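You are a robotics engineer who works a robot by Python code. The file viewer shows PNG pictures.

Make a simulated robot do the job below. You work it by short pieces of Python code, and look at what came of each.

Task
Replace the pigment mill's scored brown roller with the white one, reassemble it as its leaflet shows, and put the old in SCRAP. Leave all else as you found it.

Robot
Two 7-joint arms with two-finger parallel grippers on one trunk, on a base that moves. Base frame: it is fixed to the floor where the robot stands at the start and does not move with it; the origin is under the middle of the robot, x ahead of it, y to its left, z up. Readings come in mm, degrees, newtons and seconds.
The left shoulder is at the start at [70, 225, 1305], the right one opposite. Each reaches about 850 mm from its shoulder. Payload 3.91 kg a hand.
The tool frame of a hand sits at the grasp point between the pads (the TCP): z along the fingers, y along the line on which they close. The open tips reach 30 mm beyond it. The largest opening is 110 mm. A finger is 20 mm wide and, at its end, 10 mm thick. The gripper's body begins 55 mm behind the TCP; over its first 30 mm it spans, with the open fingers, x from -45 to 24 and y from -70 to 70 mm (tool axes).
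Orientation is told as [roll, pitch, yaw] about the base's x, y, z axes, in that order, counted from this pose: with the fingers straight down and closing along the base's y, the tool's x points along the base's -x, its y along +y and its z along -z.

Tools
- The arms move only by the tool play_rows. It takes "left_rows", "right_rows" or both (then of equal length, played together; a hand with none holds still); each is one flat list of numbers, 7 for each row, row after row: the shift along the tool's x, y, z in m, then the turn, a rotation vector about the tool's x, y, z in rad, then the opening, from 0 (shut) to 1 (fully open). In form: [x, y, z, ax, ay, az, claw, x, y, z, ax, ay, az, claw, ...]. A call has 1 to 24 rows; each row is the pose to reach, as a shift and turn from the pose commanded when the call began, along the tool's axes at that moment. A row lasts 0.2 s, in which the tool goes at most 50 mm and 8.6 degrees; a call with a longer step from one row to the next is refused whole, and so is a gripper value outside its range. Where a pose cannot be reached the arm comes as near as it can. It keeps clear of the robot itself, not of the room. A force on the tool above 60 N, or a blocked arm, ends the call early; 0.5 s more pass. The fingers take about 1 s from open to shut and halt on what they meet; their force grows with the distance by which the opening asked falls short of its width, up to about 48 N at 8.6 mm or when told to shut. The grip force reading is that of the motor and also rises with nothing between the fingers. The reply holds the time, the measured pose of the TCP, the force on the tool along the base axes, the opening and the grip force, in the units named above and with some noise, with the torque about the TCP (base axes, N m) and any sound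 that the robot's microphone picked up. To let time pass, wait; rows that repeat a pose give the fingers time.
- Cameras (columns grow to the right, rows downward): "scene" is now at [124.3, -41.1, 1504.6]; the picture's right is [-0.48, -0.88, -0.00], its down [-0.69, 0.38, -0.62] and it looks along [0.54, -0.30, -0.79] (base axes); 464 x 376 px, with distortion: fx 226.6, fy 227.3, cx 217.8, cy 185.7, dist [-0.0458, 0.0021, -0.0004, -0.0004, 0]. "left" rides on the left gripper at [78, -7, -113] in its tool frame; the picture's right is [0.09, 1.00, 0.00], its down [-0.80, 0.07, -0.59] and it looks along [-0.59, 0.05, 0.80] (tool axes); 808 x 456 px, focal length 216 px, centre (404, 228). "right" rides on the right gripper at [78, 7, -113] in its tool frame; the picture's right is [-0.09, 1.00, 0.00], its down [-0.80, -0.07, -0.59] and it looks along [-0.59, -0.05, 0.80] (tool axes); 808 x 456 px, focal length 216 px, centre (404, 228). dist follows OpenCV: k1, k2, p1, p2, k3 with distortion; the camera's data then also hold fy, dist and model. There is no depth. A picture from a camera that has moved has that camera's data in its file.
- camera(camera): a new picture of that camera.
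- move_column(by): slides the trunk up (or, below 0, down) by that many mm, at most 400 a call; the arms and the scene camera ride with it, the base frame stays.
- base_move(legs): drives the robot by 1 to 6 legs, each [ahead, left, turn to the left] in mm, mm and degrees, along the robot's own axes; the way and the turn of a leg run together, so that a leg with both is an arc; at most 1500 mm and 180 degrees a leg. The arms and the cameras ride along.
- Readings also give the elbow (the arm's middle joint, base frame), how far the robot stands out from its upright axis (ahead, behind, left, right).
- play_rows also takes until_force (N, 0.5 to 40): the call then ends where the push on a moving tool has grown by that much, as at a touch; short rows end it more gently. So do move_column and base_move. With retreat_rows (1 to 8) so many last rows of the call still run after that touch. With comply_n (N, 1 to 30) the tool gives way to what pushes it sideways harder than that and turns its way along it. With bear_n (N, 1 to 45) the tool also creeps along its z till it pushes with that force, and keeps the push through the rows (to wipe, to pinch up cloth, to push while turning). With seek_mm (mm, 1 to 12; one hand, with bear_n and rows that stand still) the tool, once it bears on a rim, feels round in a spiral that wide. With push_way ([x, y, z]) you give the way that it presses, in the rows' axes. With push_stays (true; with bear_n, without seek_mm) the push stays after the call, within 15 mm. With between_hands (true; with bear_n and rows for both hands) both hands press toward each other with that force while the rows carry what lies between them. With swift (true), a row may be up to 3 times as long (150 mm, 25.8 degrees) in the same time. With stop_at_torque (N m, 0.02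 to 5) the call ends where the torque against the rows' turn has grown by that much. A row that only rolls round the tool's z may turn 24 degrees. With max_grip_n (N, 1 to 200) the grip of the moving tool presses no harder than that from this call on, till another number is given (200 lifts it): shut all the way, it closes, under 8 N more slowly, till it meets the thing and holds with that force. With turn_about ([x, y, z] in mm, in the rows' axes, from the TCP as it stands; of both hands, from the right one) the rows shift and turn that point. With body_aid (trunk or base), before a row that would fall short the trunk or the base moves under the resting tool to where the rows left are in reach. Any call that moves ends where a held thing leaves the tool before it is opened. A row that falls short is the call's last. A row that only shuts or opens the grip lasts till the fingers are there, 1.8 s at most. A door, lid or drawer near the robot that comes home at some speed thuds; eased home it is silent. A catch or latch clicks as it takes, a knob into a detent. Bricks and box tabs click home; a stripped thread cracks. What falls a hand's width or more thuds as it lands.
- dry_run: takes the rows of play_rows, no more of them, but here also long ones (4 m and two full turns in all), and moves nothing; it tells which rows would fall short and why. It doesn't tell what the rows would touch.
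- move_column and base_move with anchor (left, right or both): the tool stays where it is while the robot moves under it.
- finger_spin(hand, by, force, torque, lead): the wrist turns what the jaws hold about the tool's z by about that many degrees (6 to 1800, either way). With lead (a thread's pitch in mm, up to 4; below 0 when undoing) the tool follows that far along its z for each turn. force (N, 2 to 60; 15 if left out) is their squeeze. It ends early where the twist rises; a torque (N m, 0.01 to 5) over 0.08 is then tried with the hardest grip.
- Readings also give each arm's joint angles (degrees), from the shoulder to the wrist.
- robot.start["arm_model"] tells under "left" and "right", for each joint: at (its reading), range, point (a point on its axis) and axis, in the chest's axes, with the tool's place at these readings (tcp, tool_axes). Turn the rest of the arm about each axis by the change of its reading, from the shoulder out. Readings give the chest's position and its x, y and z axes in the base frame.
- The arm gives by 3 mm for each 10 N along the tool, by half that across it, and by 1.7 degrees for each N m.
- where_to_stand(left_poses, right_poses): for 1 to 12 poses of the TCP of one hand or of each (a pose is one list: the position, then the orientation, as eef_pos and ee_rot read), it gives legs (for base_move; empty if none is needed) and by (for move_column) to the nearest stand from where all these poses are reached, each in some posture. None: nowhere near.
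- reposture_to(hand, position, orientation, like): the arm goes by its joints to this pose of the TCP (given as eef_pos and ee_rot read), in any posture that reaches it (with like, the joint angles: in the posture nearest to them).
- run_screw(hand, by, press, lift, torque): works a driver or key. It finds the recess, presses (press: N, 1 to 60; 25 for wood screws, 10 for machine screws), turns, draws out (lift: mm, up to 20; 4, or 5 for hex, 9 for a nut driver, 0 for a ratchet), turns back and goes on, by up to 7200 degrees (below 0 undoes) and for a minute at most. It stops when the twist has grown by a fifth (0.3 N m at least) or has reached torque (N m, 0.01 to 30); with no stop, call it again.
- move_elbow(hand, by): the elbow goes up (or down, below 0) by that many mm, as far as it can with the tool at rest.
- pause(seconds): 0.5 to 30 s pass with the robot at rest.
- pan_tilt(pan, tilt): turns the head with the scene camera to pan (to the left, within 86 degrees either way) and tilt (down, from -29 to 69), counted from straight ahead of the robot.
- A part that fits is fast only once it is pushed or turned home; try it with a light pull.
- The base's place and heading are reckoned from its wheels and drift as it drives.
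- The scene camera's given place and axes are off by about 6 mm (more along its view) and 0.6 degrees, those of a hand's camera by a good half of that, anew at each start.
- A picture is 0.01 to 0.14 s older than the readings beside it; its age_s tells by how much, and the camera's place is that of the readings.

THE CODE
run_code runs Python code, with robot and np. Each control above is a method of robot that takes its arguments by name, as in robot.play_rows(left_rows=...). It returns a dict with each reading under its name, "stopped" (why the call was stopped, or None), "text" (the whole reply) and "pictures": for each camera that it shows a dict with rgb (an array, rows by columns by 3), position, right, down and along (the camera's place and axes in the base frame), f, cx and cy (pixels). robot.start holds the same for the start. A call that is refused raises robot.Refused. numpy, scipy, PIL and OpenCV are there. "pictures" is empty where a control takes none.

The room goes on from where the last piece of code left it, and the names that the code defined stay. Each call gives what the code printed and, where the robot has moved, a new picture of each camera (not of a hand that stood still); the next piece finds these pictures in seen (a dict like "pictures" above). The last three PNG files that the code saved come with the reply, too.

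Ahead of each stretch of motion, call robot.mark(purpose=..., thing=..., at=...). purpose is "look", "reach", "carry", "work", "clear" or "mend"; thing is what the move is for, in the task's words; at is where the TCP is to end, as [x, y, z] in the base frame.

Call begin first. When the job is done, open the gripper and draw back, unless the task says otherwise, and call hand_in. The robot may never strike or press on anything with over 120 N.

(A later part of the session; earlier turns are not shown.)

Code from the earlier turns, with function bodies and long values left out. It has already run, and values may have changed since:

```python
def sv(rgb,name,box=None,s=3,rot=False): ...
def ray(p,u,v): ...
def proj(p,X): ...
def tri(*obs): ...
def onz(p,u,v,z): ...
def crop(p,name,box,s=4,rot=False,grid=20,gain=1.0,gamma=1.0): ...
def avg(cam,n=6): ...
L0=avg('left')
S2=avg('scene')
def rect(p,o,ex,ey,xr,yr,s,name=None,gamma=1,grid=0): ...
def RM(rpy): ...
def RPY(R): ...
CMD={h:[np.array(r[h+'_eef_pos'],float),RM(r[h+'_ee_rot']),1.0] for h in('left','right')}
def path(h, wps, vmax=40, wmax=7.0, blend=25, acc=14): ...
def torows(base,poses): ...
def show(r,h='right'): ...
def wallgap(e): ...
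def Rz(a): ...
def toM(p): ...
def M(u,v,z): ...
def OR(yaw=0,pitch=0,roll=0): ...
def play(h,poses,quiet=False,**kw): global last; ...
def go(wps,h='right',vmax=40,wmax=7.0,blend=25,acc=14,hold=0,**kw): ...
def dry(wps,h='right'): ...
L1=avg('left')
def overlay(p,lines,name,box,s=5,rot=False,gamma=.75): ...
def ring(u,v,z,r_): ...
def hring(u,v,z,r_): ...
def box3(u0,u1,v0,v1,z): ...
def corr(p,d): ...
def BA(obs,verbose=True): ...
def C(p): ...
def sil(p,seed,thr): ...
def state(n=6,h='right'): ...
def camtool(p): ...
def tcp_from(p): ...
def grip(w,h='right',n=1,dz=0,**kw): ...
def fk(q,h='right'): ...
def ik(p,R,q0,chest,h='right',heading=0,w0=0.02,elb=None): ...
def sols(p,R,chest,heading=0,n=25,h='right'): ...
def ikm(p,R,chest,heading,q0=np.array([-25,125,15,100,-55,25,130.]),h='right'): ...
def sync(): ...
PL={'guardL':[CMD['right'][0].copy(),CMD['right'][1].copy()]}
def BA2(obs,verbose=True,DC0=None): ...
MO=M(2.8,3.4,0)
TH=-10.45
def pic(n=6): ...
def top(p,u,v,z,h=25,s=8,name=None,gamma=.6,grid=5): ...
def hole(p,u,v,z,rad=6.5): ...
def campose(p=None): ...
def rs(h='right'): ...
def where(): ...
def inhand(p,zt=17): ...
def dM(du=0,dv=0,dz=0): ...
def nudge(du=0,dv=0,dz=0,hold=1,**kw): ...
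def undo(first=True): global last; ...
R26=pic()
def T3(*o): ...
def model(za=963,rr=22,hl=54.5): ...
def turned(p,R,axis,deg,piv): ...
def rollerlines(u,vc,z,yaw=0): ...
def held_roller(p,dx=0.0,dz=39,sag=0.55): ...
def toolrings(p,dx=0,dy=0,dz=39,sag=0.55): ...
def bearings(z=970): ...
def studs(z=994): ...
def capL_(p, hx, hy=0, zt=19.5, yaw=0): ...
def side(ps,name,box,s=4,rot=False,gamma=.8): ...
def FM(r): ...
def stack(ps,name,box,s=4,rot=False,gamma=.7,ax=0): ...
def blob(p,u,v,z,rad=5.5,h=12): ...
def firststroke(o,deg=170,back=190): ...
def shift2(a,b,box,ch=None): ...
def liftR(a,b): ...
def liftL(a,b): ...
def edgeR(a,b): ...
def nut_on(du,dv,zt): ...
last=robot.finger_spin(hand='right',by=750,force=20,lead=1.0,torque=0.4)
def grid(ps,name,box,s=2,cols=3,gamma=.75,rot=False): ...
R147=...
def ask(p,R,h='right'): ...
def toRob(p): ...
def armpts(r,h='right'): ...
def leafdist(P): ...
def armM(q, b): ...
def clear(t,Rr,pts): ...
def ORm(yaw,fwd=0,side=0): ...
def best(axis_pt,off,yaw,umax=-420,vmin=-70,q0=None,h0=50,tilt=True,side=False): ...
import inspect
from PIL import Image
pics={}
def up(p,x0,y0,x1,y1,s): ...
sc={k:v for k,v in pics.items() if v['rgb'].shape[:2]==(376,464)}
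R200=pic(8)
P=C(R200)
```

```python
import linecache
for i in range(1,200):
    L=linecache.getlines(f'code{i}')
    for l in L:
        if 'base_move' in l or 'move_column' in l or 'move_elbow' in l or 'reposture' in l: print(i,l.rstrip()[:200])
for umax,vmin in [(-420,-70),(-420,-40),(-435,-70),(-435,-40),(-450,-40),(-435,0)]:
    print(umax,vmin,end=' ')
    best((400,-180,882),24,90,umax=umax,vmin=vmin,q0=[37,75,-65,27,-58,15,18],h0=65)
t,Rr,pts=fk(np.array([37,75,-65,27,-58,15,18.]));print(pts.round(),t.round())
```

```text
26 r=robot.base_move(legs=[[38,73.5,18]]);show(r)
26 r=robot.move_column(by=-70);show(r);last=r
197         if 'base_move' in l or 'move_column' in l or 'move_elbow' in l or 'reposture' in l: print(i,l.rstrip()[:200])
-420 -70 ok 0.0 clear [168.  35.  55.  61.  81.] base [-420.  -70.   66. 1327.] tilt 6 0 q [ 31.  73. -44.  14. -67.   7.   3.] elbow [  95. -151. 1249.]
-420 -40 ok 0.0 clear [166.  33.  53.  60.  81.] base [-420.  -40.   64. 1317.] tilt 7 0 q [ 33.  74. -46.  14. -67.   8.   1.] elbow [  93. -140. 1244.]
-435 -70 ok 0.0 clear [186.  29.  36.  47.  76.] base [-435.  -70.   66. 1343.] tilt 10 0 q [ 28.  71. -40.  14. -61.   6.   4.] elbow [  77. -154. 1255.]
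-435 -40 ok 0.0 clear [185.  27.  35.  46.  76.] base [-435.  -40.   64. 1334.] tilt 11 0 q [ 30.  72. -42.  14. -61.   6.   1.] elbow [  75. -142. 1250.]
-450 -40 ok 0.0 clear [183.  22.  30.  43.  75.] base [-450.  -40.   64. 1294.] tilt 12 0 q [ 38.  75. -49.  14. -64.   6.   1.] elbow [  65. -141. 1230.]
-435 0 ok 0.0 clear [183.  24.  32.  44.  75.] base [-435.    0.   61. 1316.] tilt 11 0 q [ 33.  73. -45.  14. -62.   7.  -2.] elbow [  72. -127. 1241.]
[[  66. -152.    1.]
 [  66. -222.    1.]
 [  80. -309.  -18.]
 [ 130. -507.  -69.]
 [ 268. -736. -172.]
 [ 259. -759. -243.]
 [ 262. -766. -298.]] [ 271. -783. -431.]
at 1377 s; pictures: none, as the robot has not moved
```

```python
rs()
print(toM(CMD['right'][0]))
w=[(M(-10,106,1052),OR(0),42),(M(-74,226,1040),OR(80),72),(M(-80.5,241,985),OR(90),72),(M(-80.5,241,907),OR(90),72)]
dry(w)
ch=np.array(last['chest position']);q=np.array(last['right_joint angles'])
for p,R,_ in w:
    q,e,pts=ik(p,R,q,ch,heading=18);print(q.round(),round(e,1),toM(pts[3]).round())
```

```text
[ -12.8   104.69 1023.49]
every row is in reach
[ 13. 125. -24. 121. -65.  25. 143.] 0.0 [-245.  -42. 1408.]
[ -3. 133.  -1. 137. -53.  24.  95.] 0.0 [-214.   10. 1446.]
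[-18. 133.   2. 137. -47.  14.  89.] 0.0 [-170.   36. 1433.]
[-38. 133.   5. 131. -39.   2.  88.] 0.0 [-117.   63. 1393.]
at 1377 s; pictures: scene
```

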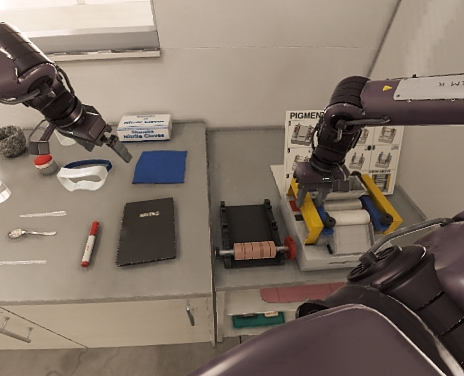

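```python
CMD['right'][0]=M(-10.5,105,1023);CMD['right'][1]=OR(0)
robot.mark(purpose='reach',thing='scored brown roller',at=[float(x) for x in M(-80.5,241,907)])
r=go([(M(-10.5,106,1052),OR(0),42),(M(-74,226,1040),OR(80),72),(M(-80.5,241,990),OR(90),72),(M(-80.5,241,950),OR(90),72)],max_grip_n=200)
where()
R201=pic(8)
top(R201,-80,245,887,h=110,s=5,name='c1.png',grid=10)
```

```text
t 1381.1 pos [432.3, -111.1, 950.7] M [-80.1 242.5 950.7] rot [0.4, -0.2, 79.6] F [-0.5, -1.0, 0.0] T [0.02, 0.04, -0.02] w 71.3 gf 0.1 
   q [-25.9, 129.0, 5.0, 135.4, -47.5, 7.6, 87.7] elb [330.2, -305.4, 1406.1] wallgap 305 stop None
   >> right joints allow a turn about the tool's z of: [90.0, -260.0]
   cam-derived M [-81.32 241.23 949.26] rpy [ 0.41 -0.22] yawM 90.01 | cmd [-80.5 241.  950. ]
at 1381 s; pictures: scene, right, c1.png
```

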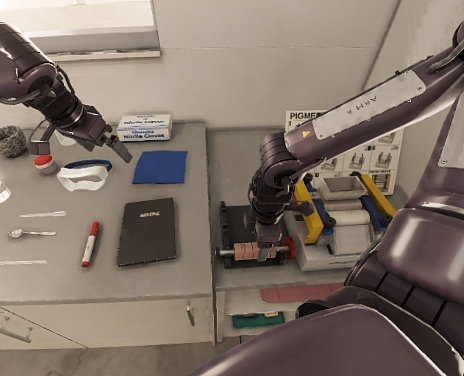

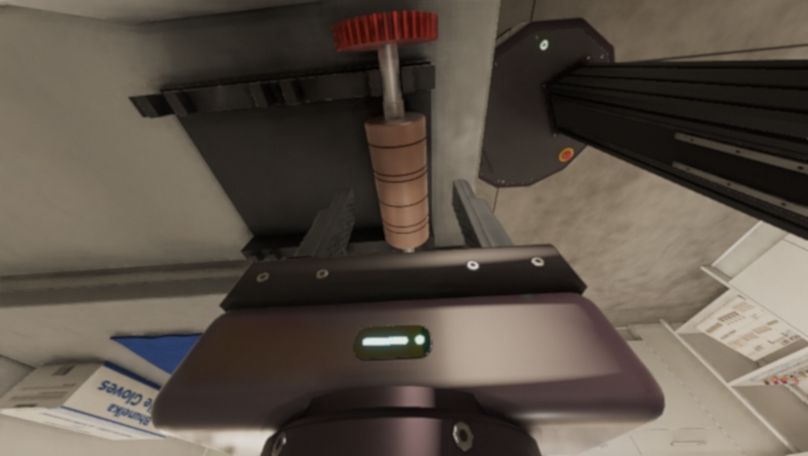

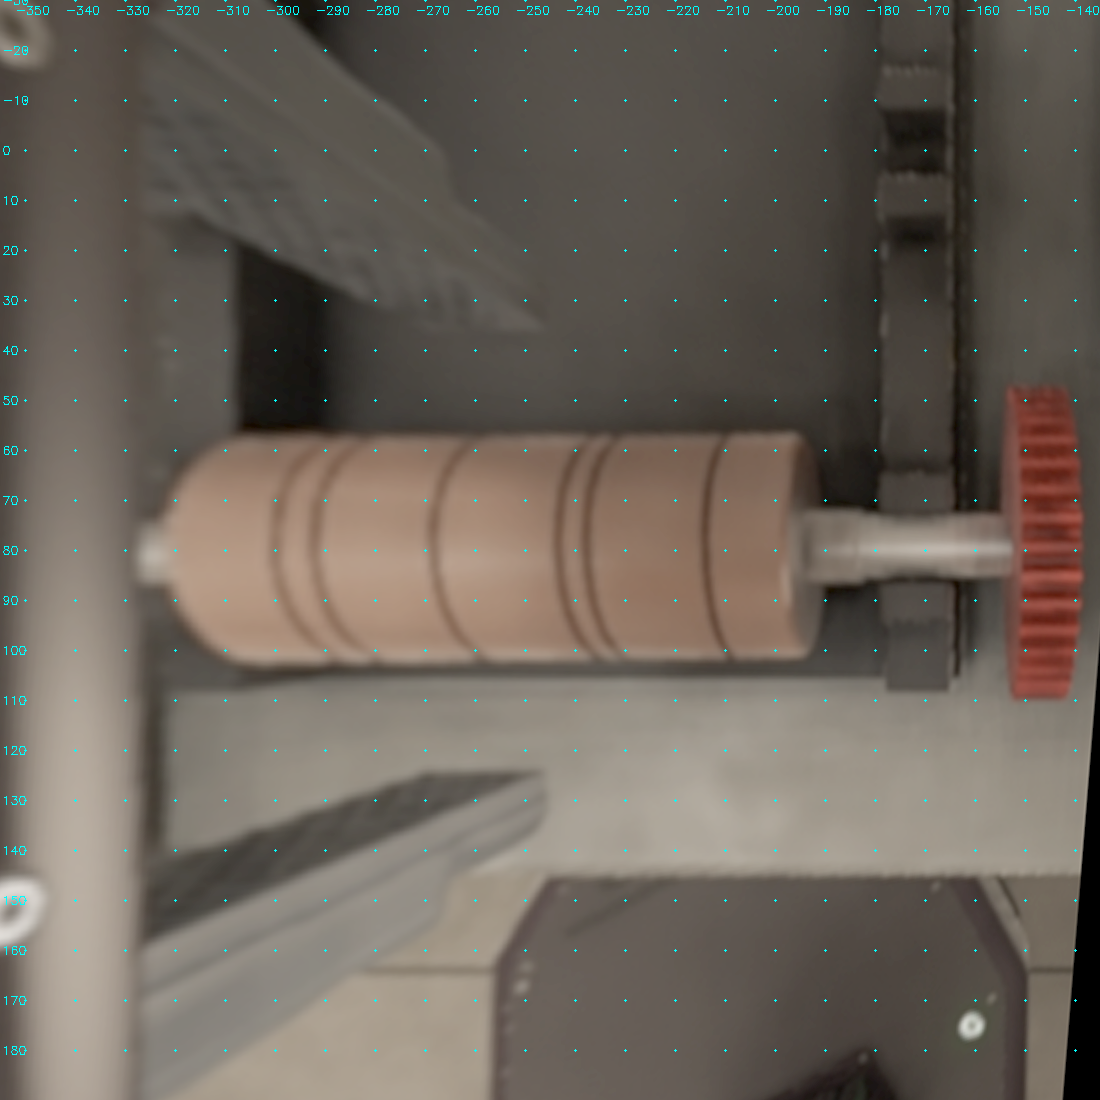

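```python
r=go([(M(-79.8,241,907),OR(90),58)],vmax=25)
r=grip(0,max_grip_n=200)
if r['stopped'] is None and 38<r['right_width']<48:
    robot.mark(purpose='carry',thing='scored brown roller to SCRAP',at=[float(x) for x in M(400,-185,905)])
    r=go([(M(-79.8,241,985),OR(90),None)],vmax=30,acc=8)
    print(FM(r))
R202=pic(6)
```

```text
t 1382.2 pos [432.9, -111.6, 908.2] M [-79.5 242.1 908.2] rot [0.2, -0.2, 79.5] F [0.4, -0.1, -0.4] T [-0.01, -0.03, 0.03] w 58.2 gf 0.1 
   q [-37.4, 128.8, 6.9, 132.0, -43.2, 0.9, 86.6] elb [357.5, -295.5, 1382.6] wallgap 320 stop None
   >> right joints allow a turn about the tool's z of: [90.0, -260.0]
t 1383.5 pos [433.4, -111.8, 908.7] M [-78.9 242.  908.7] rot [0.2, -0.2, 79.5] F [0.9, -0.4, 2.6] T [-0.03, -0.03, 0.0] w 43.3 gf 48.4 
   q [-37.3, 128.8, 6.8, 131.9, -43.2, 1.0, 86.4] elb [357.9, -296.1, 1379.9] wallgap 320 stop None
   >> right joints allow a turn about the tool's z of: [90.0, -260.0]
t 1385.2 pos [434.0, -111.9, 985.4] M [-78.3 242.  985.4] rot [0.3, -0.2, 79.5] F [0.2, -0.9, -7.9] T [0.01, -0.01, 0.0] w 43.3 gf 47.8 
   q [-17.0, 129.5, 4.2, 137.2, -51.0, 13.8, 88.2] elb [303.5, -313.4, 1420.4] wallgap 292 stop None
   >> right joints allow a turn about the tool's z of: [80.0, -260.0]
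   F(M) [ 0.4 -0.8 -7.9] T(M) [ 0.01 -0.01  0.  ]
(array([ 0.36, -0.85, -7.9 ]), array([ 0.01, -0.01,  0.  ]))
at 1385 s; pictures: scene, right
```

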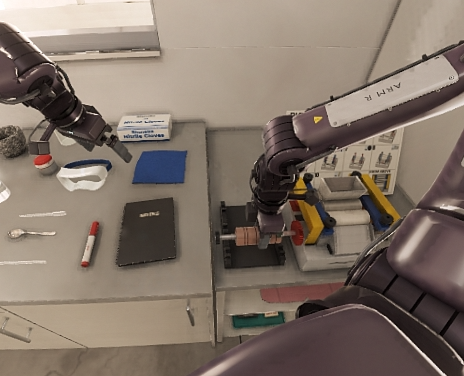

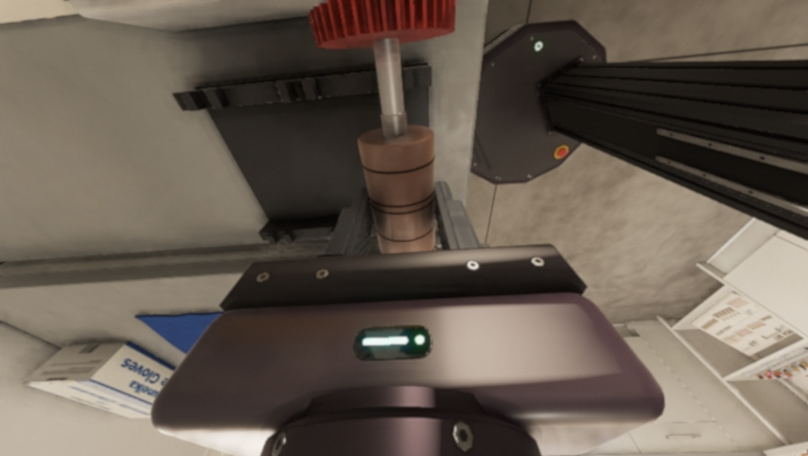

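```python
out=[]
for k,v in pics.items():
    if v['rgb'].shape[:2]!=(456,808): continue
    ok=0;pp=[]
    for x in [(-430,-200,0),(-430,-340,0),(-650,-200,0),(-250,-250,0)]:
        X=M(*x)
        if (X-np.array(v['position']))@np.array(v['along'])<=0: continue
        px=proj(v,X)[0]
        if 5<px[0]<803 and 5<px[1]<451 and not (px[1]>235 and 150<px[0]<670): ok+=1
        pp.append(tuple(int(a) for a in px))
    if ok>=3: out.append((ok,k,toM(v['position']).round(),pp))
out.sort(key=lambda t:(-t[0],t[2][0]))
for o in out[:20]: print(o)
for i,o in enumerate([out[0],out[min(6,len(out)-1)]]):
    v=pics[o[1]];im=Image.fromarray(v['rgb']).resize((1616,912),Image.BICUBIC)
    from PIL import ImageDraw
    d=ImageDraw.Draw(im);a=np.radians(np.arange(0,361,10))
    for c,col in (((-432,-48),'lime'),((-514,356),'cyan')):
        X=np.array([M(c[0]+265*np.cos(t),c[1]+265*np.sin(t),0) for t in a]);X=X[(X-np.array(v['position']))@np.array(v['along'])>50]
        for x,y in proj(v,X)*2: d.ellipse([x-2,y-2,x+2,y+2],fill=col)
    im.save(f'c{i+1}.png')
```

```text
(4, 'R26', array([-100.,  147., 1149.]), [(322, 134), (320, 161), (275, 120), (356, 154)])
(4, 'R31', array([ -75.,    2., 1150.]), [(334, 127), (340, 156), (290, 130), (372, 135)])
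(4, 'R105', array([ -58., -152., 1138.]), [(487, 80), (503, 39), (531, 94), (452, 53)])
(4, 'R123', array([ -41., -259., 1038.]), [(399, 168), (427, 165), (403, 206), (406, 128)])
(4, 'R125', array([ -41., -258., 1002.]), [(397, 170), (426, 168), (401, 209), (405, 129)])
(4, 'R37', array([ -39., -260., 1017.]), [(398, 168), (427, 166), (402, 207), (405, 128)])
(4, 'R38', array([ -39., -259., 1003.]), [(398, 170), (428, 167), (403, 209), (406, 129)])
(4, 'R107', array([ -38., -209., 1003.]), [(410, 169), (439, 167), (413, 208), (418, 128)])
(4, 'R32', array([ -37., -206., 1017.]), [(408, 168), (437, 166), (411, 207), (417, 127)])
(4, 'R108', array([ -37., -207., 1002.]), [(409, 168), (439, 165), (412, 207), (418, 126)])
(4, 'R124', array([ -37., -257., 1001.]), [(397, 169), (426, 167), (401, 208), (405, 128)])
(4, 'R33', array([ -36., -207., 1003.]), [(408, 169), (438, 167), (411, 208), (417, 128)])
(4, 'R106', array([ -33., -208., 1039.]), [(409, 166), (438, 164), (412, 204), (418, 126)])
(4, 'R54', array([  -4.,  136., 1087.]), [(482, 163), (511, 161), (477, 201), (498, 124)])
(4, 'R55', array([  -2.,  139., 1051.]), [(481, 166), (510, 164), (476, 204), (498, 126)])
(4, 'R120', array([  -2.,  -82., 1154.]), [(432, 163), (458, 161), (433, 198), (442, 126)])
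(4, 'R121', array([  -2.,  -80., 1137.]), [(432, 163), (458, 161), (432, 199), (442, 126)])
(4, 'R126', array([  -2.,   68., 1177.]), [(459, 160), (485, 157), (457, 195), (471, 123)])
(4, 'R57', array([  -1.,  141., 1039.]), [(482, 167), (511, 164), (477, 205), (499, 126)])
(4, 'R58', array([  -1.,  142., 1038.]), [(481, 166), (510, 164), (476, 205), (497, 126)])
at 1385 s; pictures: c1.png, c2.png
```

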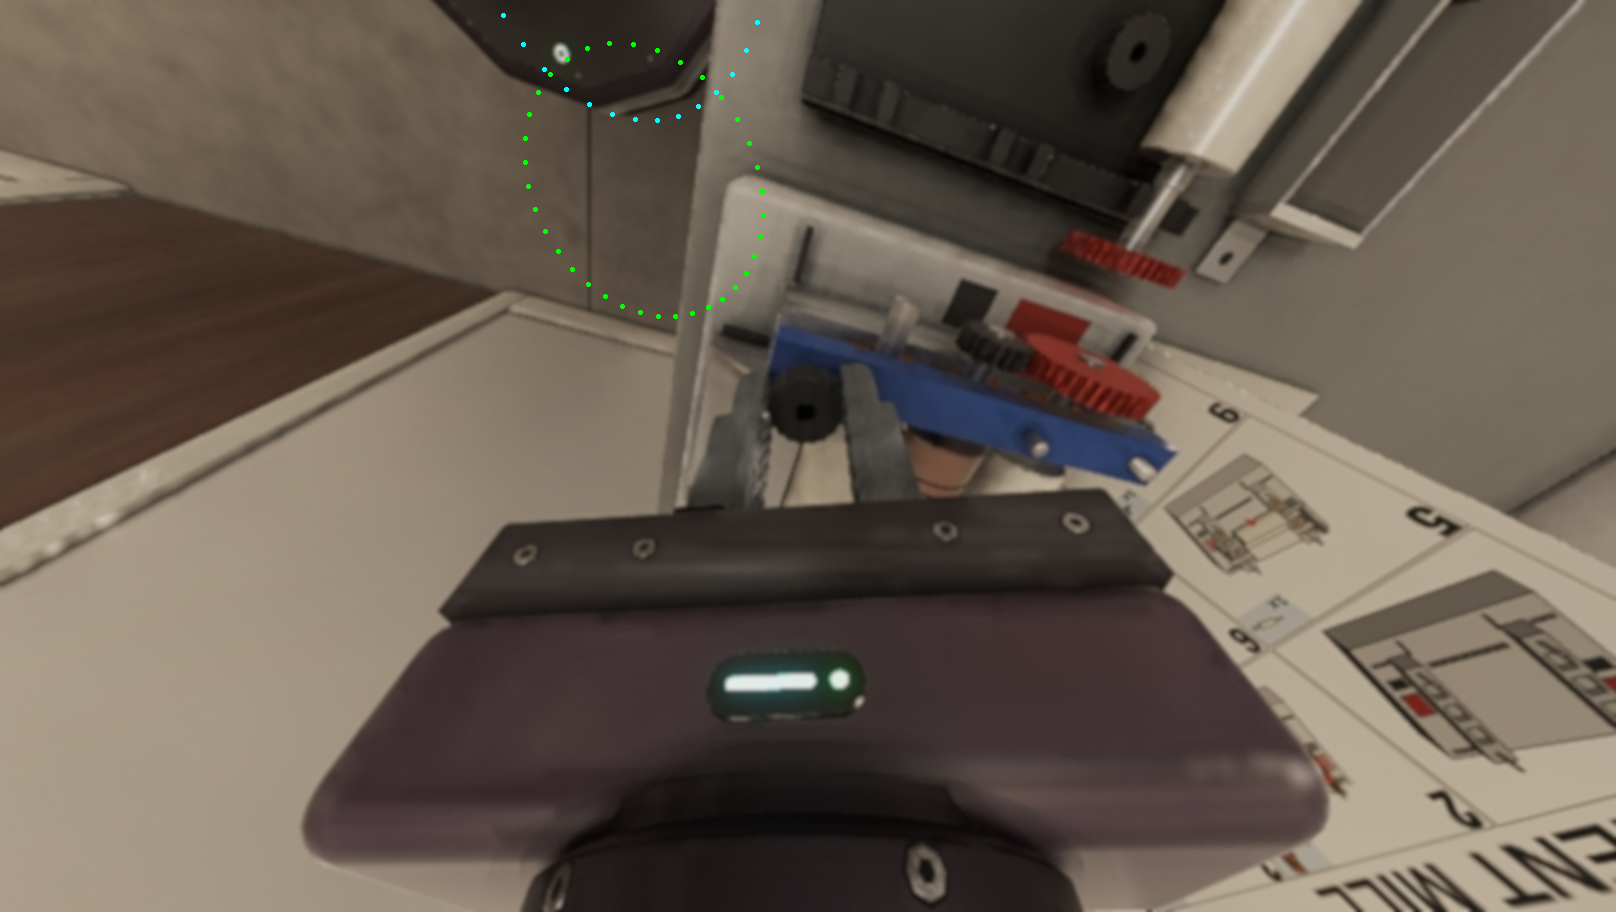

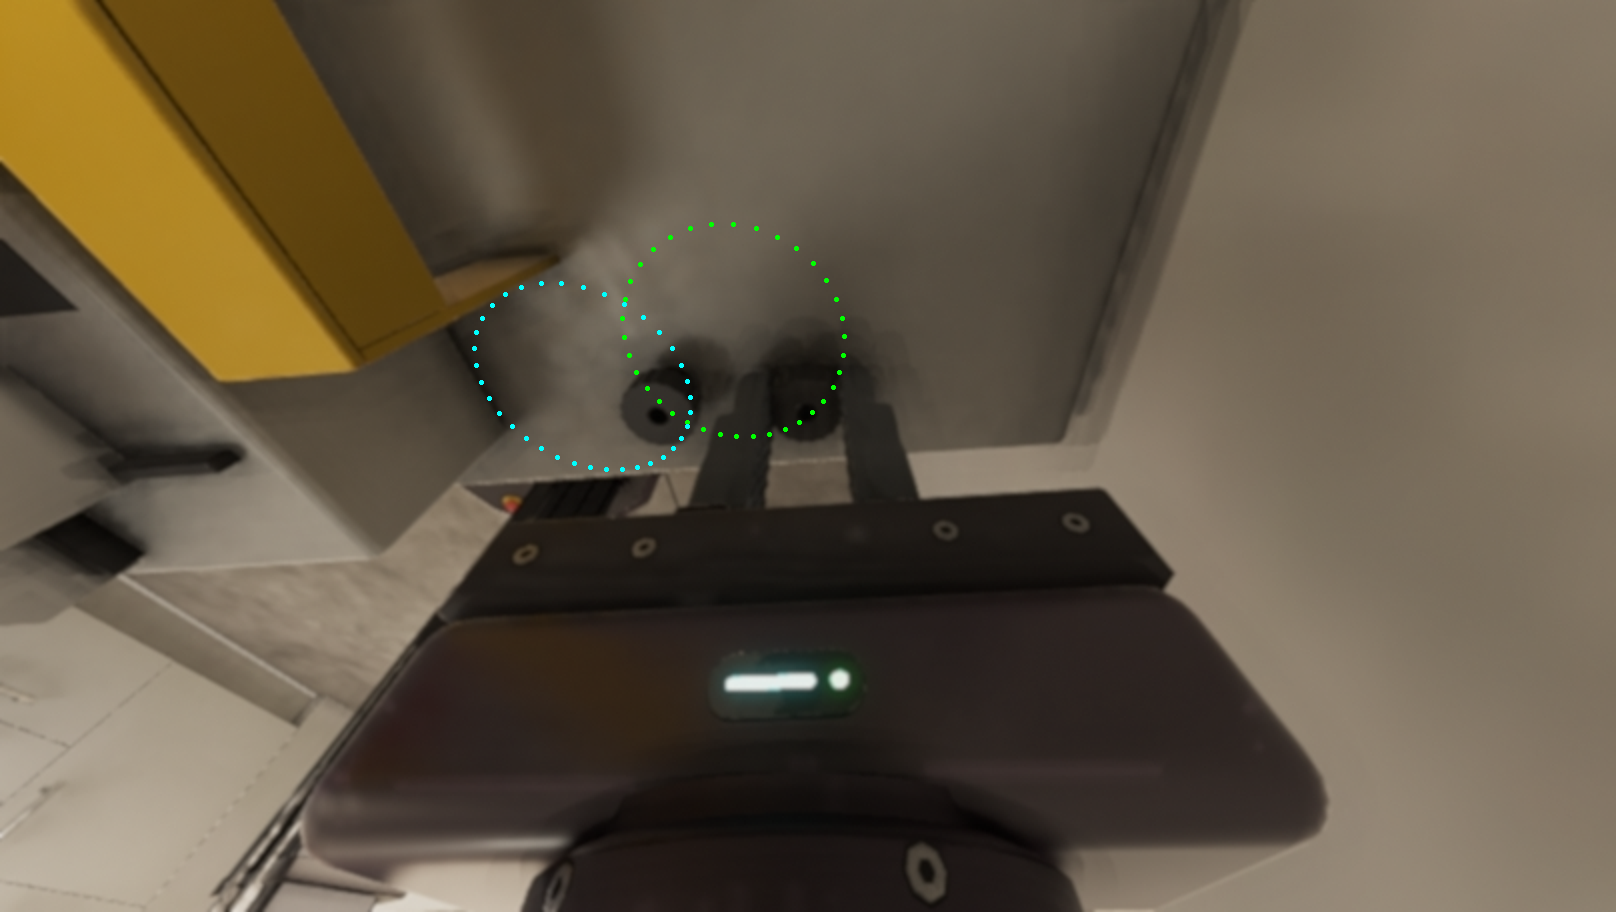

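```python
print('skirting foot',toM(onz(C(R26),600/2,311/2,0)).round(),toM(onz(C(R26),670/2,329/2,0)).round())
def leg_to(tx,ty,th,cur):
    x,y,h=cur;d=np.array([tx-x,ty-y]);a=np.radians(th-h)
    loc=Rz(-h-(th-h)/2)[:2,:2]@d
    k=(a/2)/np.sin(a/2) if abs(a)>1e-6 else 1
    return [float(round(loc[0]*k,1)),float(round(loc[1]*k,1)),float(round(th-h,1))]
print('check',leg_to(25.9,79.4,18,(0,0,0)))
tg=M(-432,-45,0);leg=leg_to(tg[0],tg[1],64.5+TH,last['robot x, y, heading']);print(leg)
r=robot.move_column(by=190);last=r;show(r);print(r['chest position'],r['trunk travel left (down, up)'])
if r['stopped'] is None and r['right_eef_pos'][2]>1160:
    r=robot.base_move(legs=[leg]);last=r;show(r);sync()
    print(r['text'])
```

```text
skirting foot [-531. -349.    0.] [-349. -345.    0.]
check [38.2, 74.7, 18.0]
[-237.9, -341.6, 36.0]
t 1388.1 pos [435.4, -112.1, 1175.0] M [ -76.9  242.  1175. ] rot [0.3, -0.3, 79.5] F [0.1, -0.2, -7.8] T [-0.02, -0.05, 0.0] w 43.3 gf 47.8 
   q [-17.3, 129.4, 4.1, 137.3, -50.8, 13.4, 88.2] elb [306.2, -311.0, 1611.0] wallgap 295 stop None
[33.8, 74.4, 1433.1] [-927.0, 13.0]
t 1391.2 pos [476.1, -221.2, 1175.6] M [ -17.1  142.1 1175.6] rot [0.4, -0.4, 116.3] F [0.2, -0.3, -7.9] T [0.05, -0.01, 0.02] w 43.3 gf 48.1 
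   q [-17.0, 129.4, 4.0, 137.4, -50.9, 13.6, 88.2] elb [494.2, -457.7, 1611.9] wallgap 187 stop None
t: 1391.2
left_eef_pos: [445.6, 177.9, 1337.3]
left_ee_rot: [0.0, -21.9, -0.1]
left_force: [-0.1, 0.5, 0.0]
left_torque: [0.0, 0.0, -0.01]
left_width: 110.0
left_grasp_force: 0.1
left_joint angles: [123.0, 0.5, -123.9, 60.6, -49.1, 40.7, 110.0]
left_elbow: [55.2, 72.6, 1588.0]
right_eef_pos: [476.1, -221.2, 1175.6]
right_ee_rot: [0.4, -0.4, 116.3]
right_force: [0.2, -0.3, -7.9]
right_torque: [0.05, -0.01, 0.02]
right_width: 43.3
right_grasp_force: 48.1
right_joint angles: [-17.0, 129.4, 4.0, 137.4, -50.9, 13.6, 88.2]
right_elbow: [494.2, -457.7, 1611.9]
trunk travel left (down, up): [-928.0, 12.0]
robot x, y, heading: [36.1, -312.6, 54.9]
stands out: [704.0, 265.0, 287.0, 542.0]
chest position: [42.1, -312.9, 1433.1]
chest axes: [[0.5761, 0.8173, -0.0037], [-0.8173, 0.5761, 0.0031], [0.0047, 0.0013, 1.0]]
head pan, tilt: [-31.9, 44.9]
at 1391 s; pictures: scene, right, left
```

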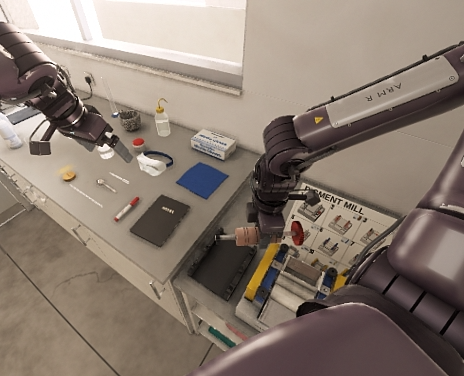

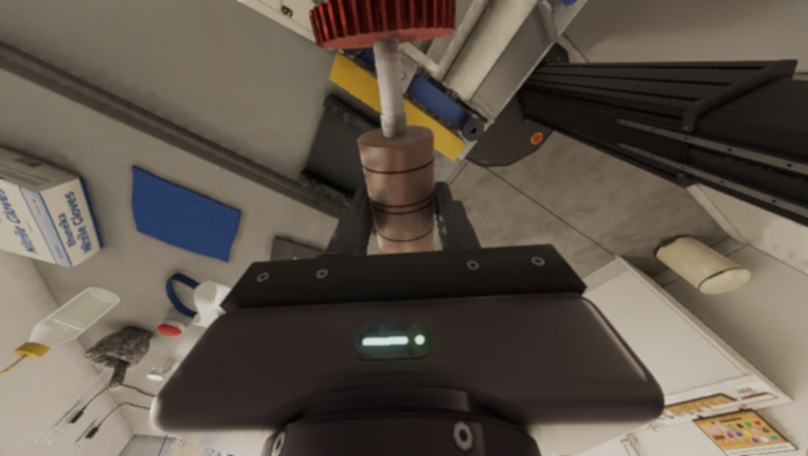

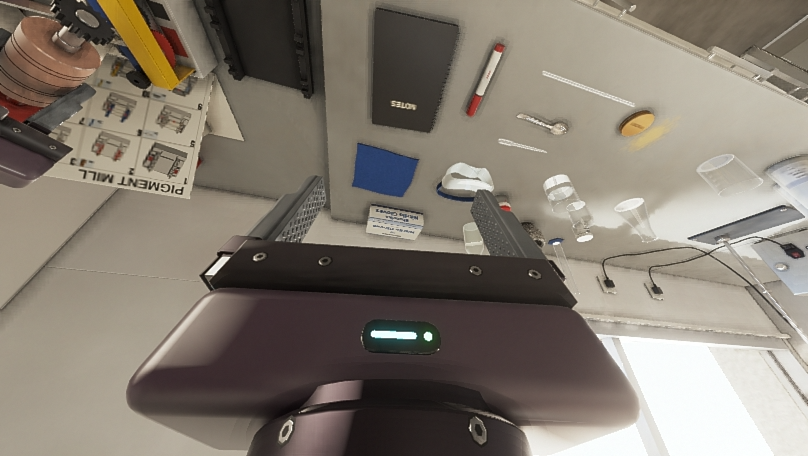

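```python
R203=pic(8);L203=avg('left',6);S203=avg('scene',6)
top(R203,0,100,997.5,h=130,s=4,name='c1.png',grid=10)
def mark(p,Xs,box,s,name):
    x0,y0,x1,y1=box;im=up(p,x0,y0,x1,y1,s);d=ImageDraw.Draw(im)
    for X in Xs:
        x,y=proj(p,M(*X))[0];x=(x+.5-x0)*s;y=(y+.5-y0)*s;d.line([x-6,y,x+6,y],fill='lime');d.line([x,y-6,x,y+6],fill='lime')
    im.save(name)
K=[(277,120,1120),(277,-315,1120),(126,120,850),(305,120,850),(-88.5,118.4,997.5),(-88.5,92.2,997.5),(450,-65,886),(357,-65,886)]
mark(L203,K,(0,0,300,240),5,'c2.png')
mark(S203,K,(200,150,464,376),5,'c3.png')
print(toM(last['chest position']))
```

```text
[-427.26  -26.77 1433.1 ]
at 1391 s; pictures: c1.png, c2.png, c3.png
```

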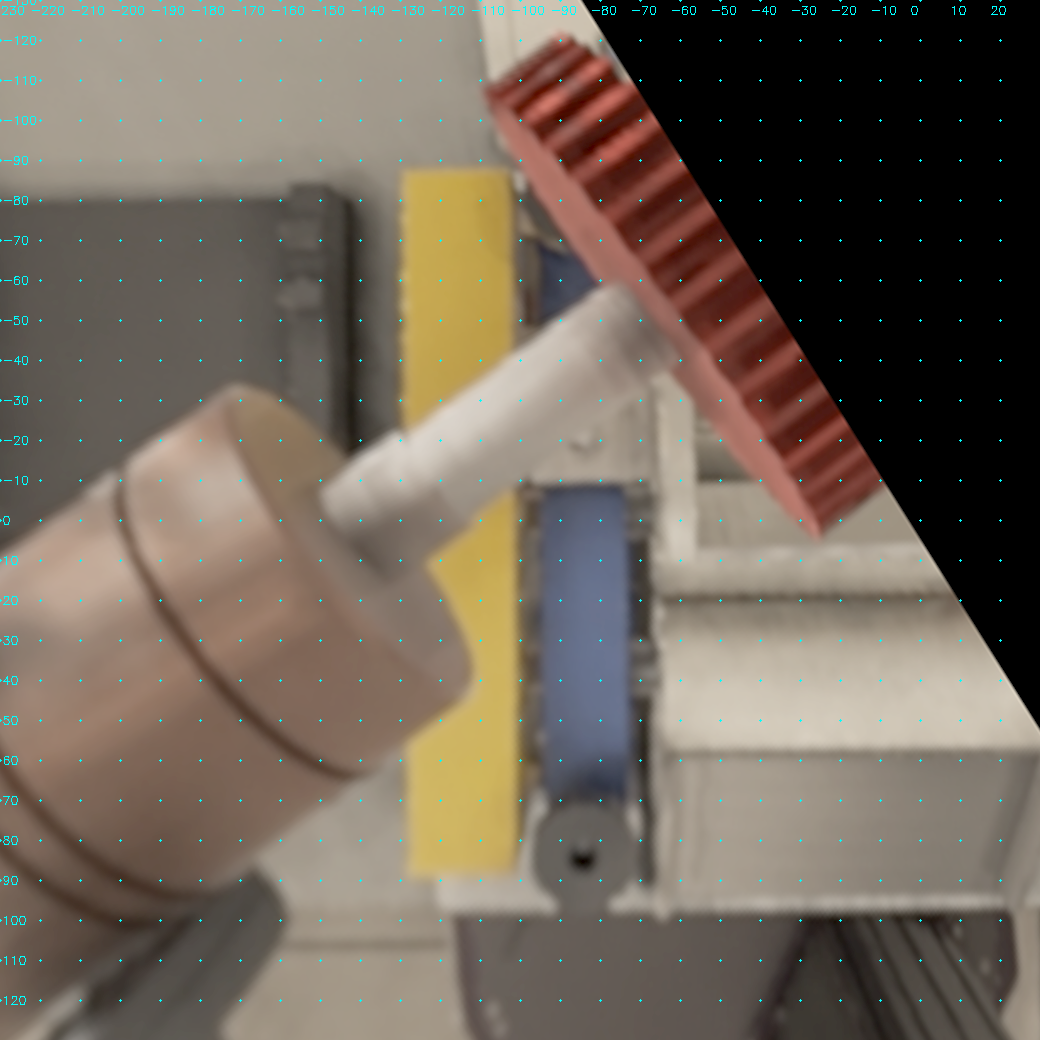

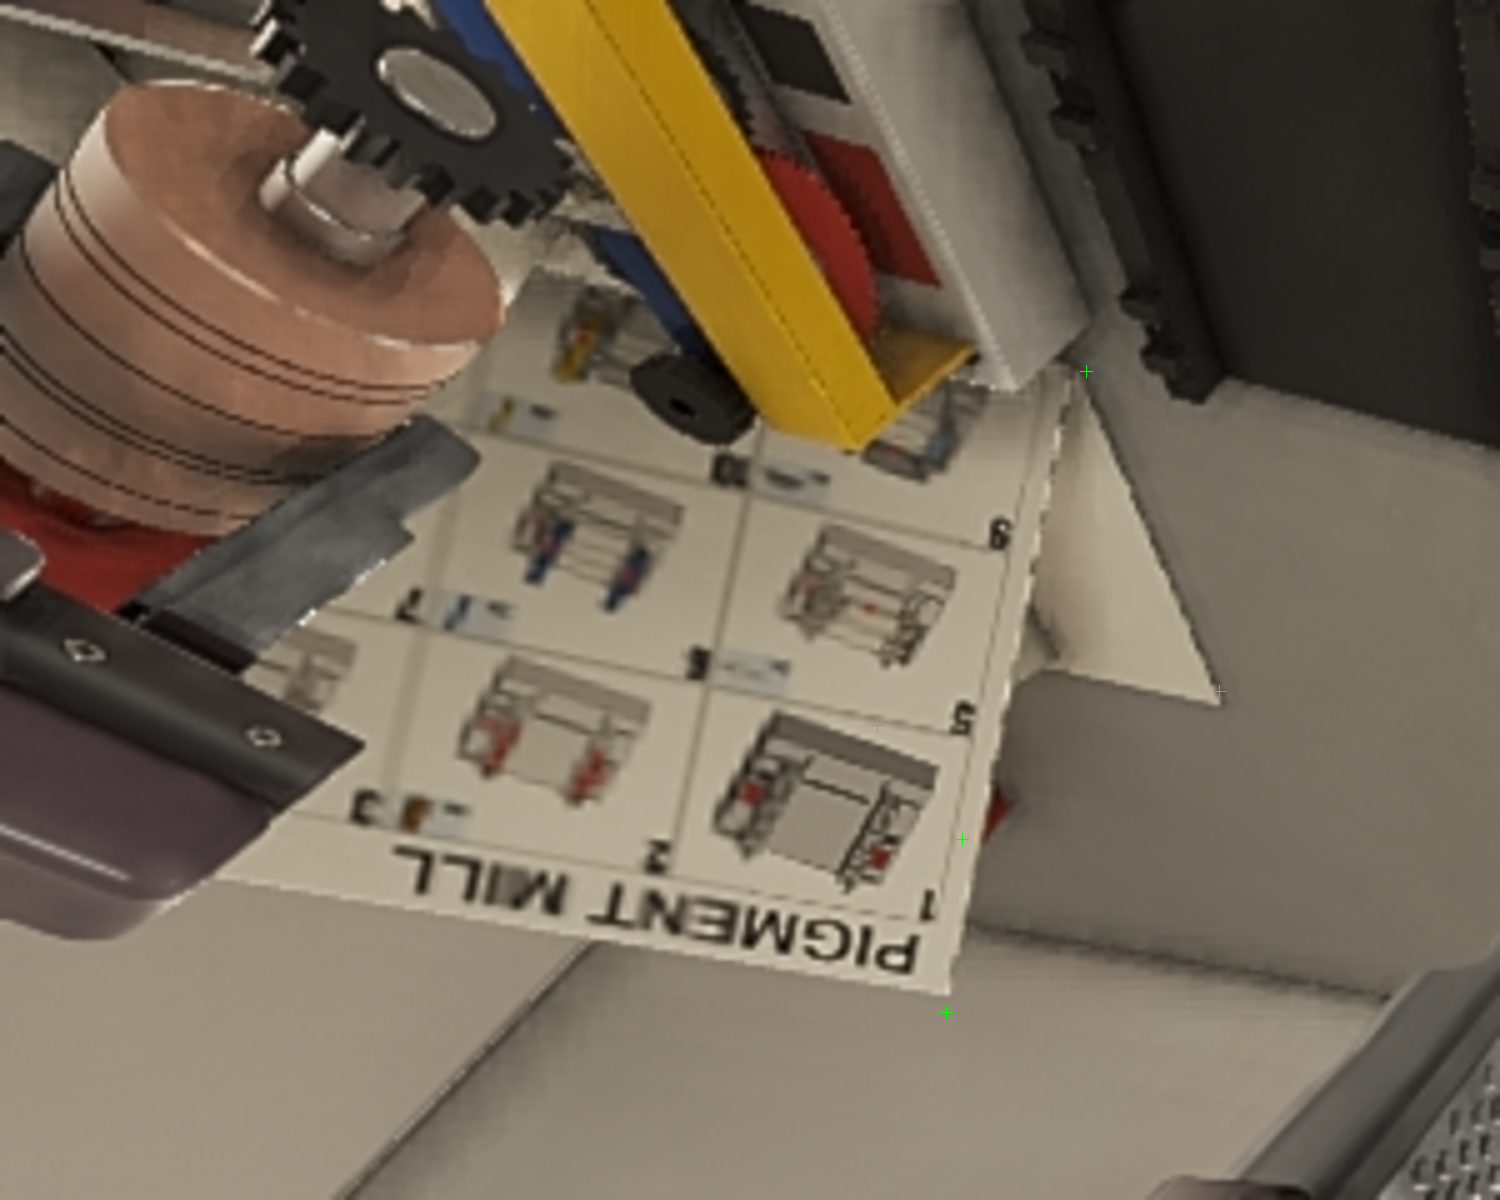

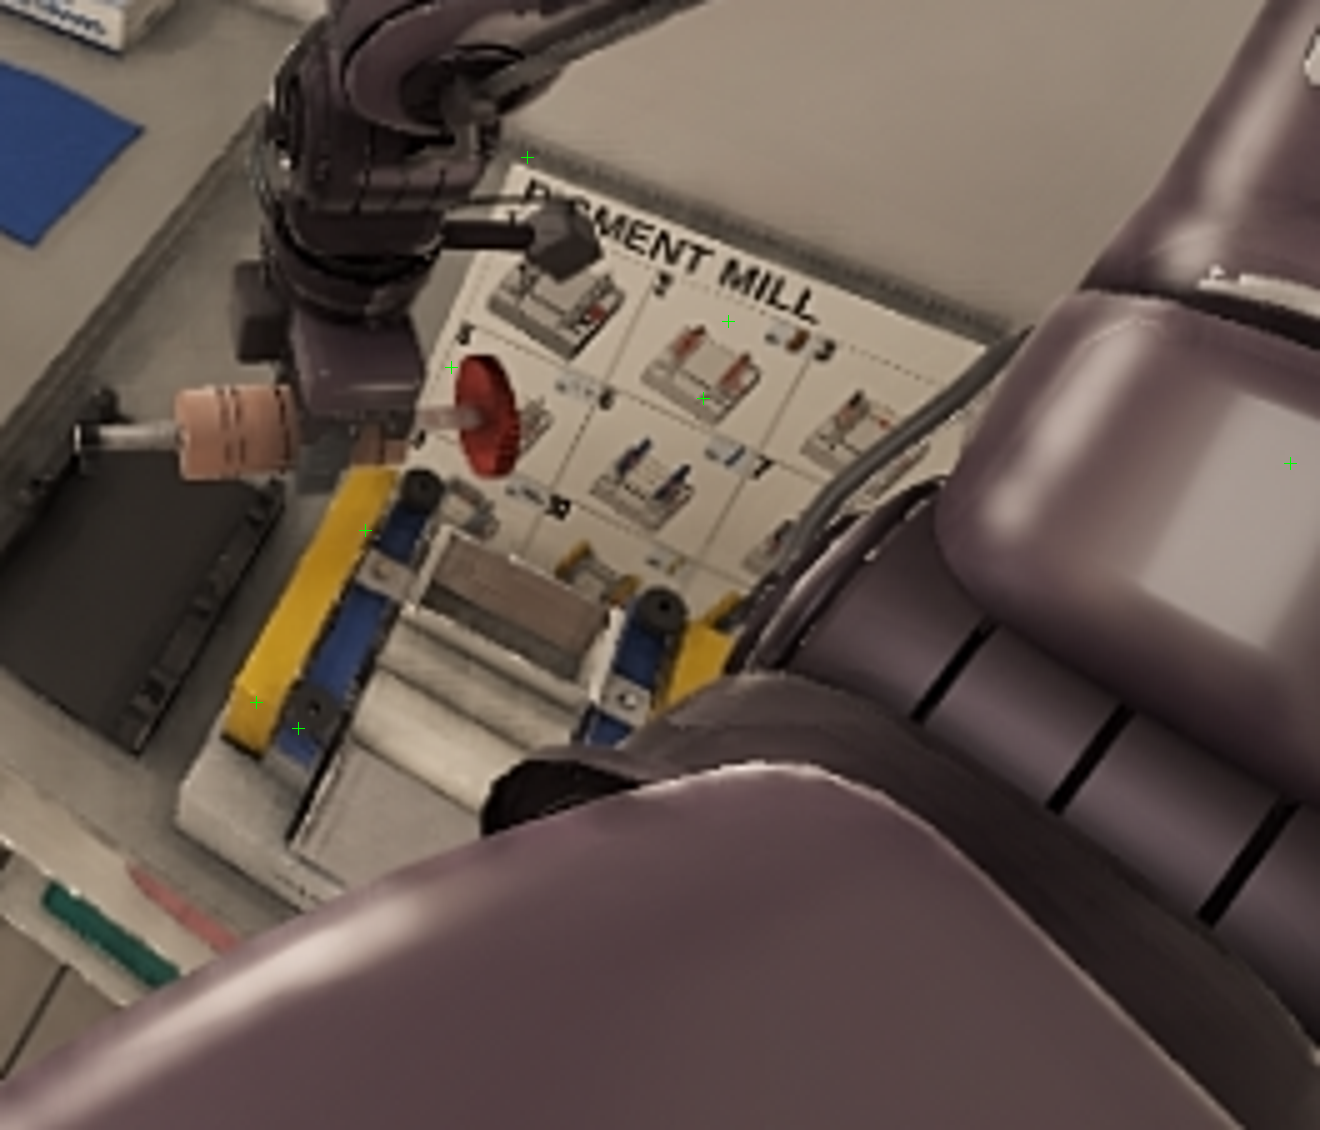

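```python
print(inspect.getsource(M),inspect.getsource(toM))
MO_old,TH_old=np.array(MO).copy(),TH
g=M(-0.3,115.2,0);TH=TH_old+0.55
MO=np.array(MO,float);MO[:2]=(g-Rz(TH)@np.array([0,105.3,0]))[:2]
print(MO,TH,toM(g))
rs();print(toM(CMD['right'][0]),RPY(CMD['right'][1]))
def ORt(yaw,fwd=0,side=0): return Rz(TH)@ORm(yaw,fwd,side)
w=[(M(120,-20,1200),OR(108),None),(M(290,-170,1205),OR(90),None),(M(395,-180,1200),ORt(90,8),None),(M(400,-180,1040),ORt(90,10),None)]
dry(w)
ch=np.array(last['chest position']);q=np.array(last['right_joint angles']);hd=last['robot x, y, heading'][2]
ps=path('right',w)
for p,R,_ in ps:
    q,e,pts=ik(p,R,q,ch,heading=hd);print(toM(p).round(),q.round(),round(e,1),toM(pts[3]).round())
```

```text
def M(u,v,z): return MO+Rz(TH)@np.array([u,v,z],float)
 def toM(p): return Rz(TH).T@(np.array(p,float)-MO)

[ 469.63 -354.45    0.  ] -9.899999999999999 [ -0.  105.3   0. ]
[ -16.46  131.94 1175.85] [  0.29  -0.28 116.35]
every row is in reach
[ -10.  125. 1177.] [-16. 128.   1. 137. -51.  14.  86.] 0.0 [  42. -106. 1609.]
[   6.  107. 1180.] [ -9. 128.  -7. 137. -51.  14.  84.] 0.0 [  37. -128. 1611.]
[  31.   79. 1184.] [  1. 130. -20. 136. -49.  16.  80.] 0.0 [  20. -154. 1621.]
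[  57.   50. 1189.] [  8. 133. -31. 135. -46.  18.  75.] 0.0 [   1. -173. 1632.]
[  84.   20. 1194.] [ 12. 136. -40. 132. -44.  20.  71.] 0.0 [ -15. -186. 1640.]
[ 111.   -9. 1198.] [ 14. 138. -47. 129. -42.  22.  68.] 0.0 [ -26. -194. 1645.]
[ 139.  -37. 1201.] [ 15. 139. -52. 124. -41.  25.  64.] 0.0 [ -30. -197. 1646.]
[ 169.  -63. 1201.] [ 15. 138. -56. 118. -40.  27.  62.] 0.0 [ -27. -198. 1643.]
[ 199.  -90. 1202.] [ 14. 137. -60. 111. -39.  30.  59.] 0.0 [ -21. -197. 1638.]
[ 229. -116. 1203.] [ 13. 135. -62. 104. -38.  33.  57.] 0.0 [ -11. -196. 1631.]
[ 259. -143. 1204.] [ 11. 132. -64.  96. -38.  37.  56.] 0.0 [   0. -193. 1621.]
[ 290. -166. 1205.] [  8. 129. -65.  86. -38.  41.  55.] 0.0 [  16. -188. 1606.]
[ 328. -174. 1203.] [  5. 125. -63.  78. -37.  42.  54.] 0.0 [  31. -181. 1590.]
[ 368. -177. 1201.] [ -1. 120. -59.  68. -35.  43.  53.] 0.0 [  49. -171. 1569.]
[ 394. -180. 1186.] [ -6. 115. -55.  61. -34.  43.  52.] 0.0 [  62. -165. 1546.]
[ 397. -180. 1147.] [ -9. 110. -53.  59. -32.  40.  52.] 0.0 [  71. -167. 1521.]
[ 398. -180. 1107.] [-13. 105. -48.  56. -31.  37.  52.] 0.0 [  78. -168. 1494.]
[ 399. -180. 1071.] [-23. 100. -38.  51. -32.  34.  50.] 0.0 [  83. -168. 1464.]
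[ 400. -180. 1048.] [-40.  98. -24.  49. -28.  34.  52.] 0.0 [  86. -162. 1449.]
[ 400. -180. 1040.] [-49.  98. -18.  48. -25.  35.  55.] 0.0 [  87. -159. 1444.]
at 1391 s; pictures: scene
```

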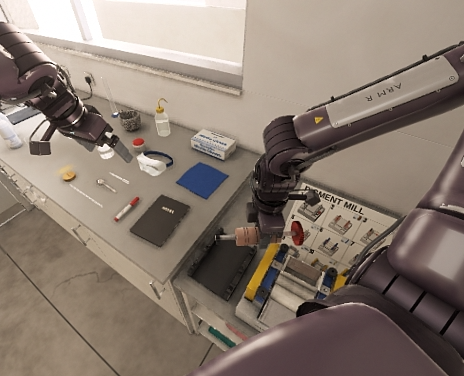

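```python
robot.mark(purpose='carry',thing='scored brown roller to SCRAP',at=[float(x) for x in M(400,-185,905)])
r=go([(M(120,-20,1200),OR(108),None),(M(292,-170,1205),OR(90),None)],vmax=40,acc=10,blend=60)
where();print(toM(r['right_elbow']).round(),r['chest position'])
R204=pic(8)
top(R204,400,-170,886,h=180,s=3,name='c1.png',grid=20)
Image.fromarray(R204['rgb']).resize((1616,912),Image.BICUBIC).save('c2.png')
```

```text
t 1395.1 pos [727.0, -571.8, 1205.4] M [ 290.9 -169.9 1205.4] rot [-0.2, -0.1, 80.3] F [0.0, -0.2, -8.2] T [-0.02, 0.02, 0.0] w 43.3 gf 47.9 
   q [15.5, 127.8, -65.4, 86.2, -45.4, 38.7, 49.9] elb [440.7, -561.5, 1600.1] wallgap 75 stop None
   >> right joints allow a turn about the tool's z of: [140.0, -290.0]
   cam-derived M [ 289.73 -170.59 1204.7 ] rpy [-0.08 -0.14] yawM 89.99 | cmd [ 292. -170. 1205.]
[   7. -209. 1600.] [44.8, -314.5, 1433.7]
at 1395 s; pictures: scene, right, c1.png, c2.png
```

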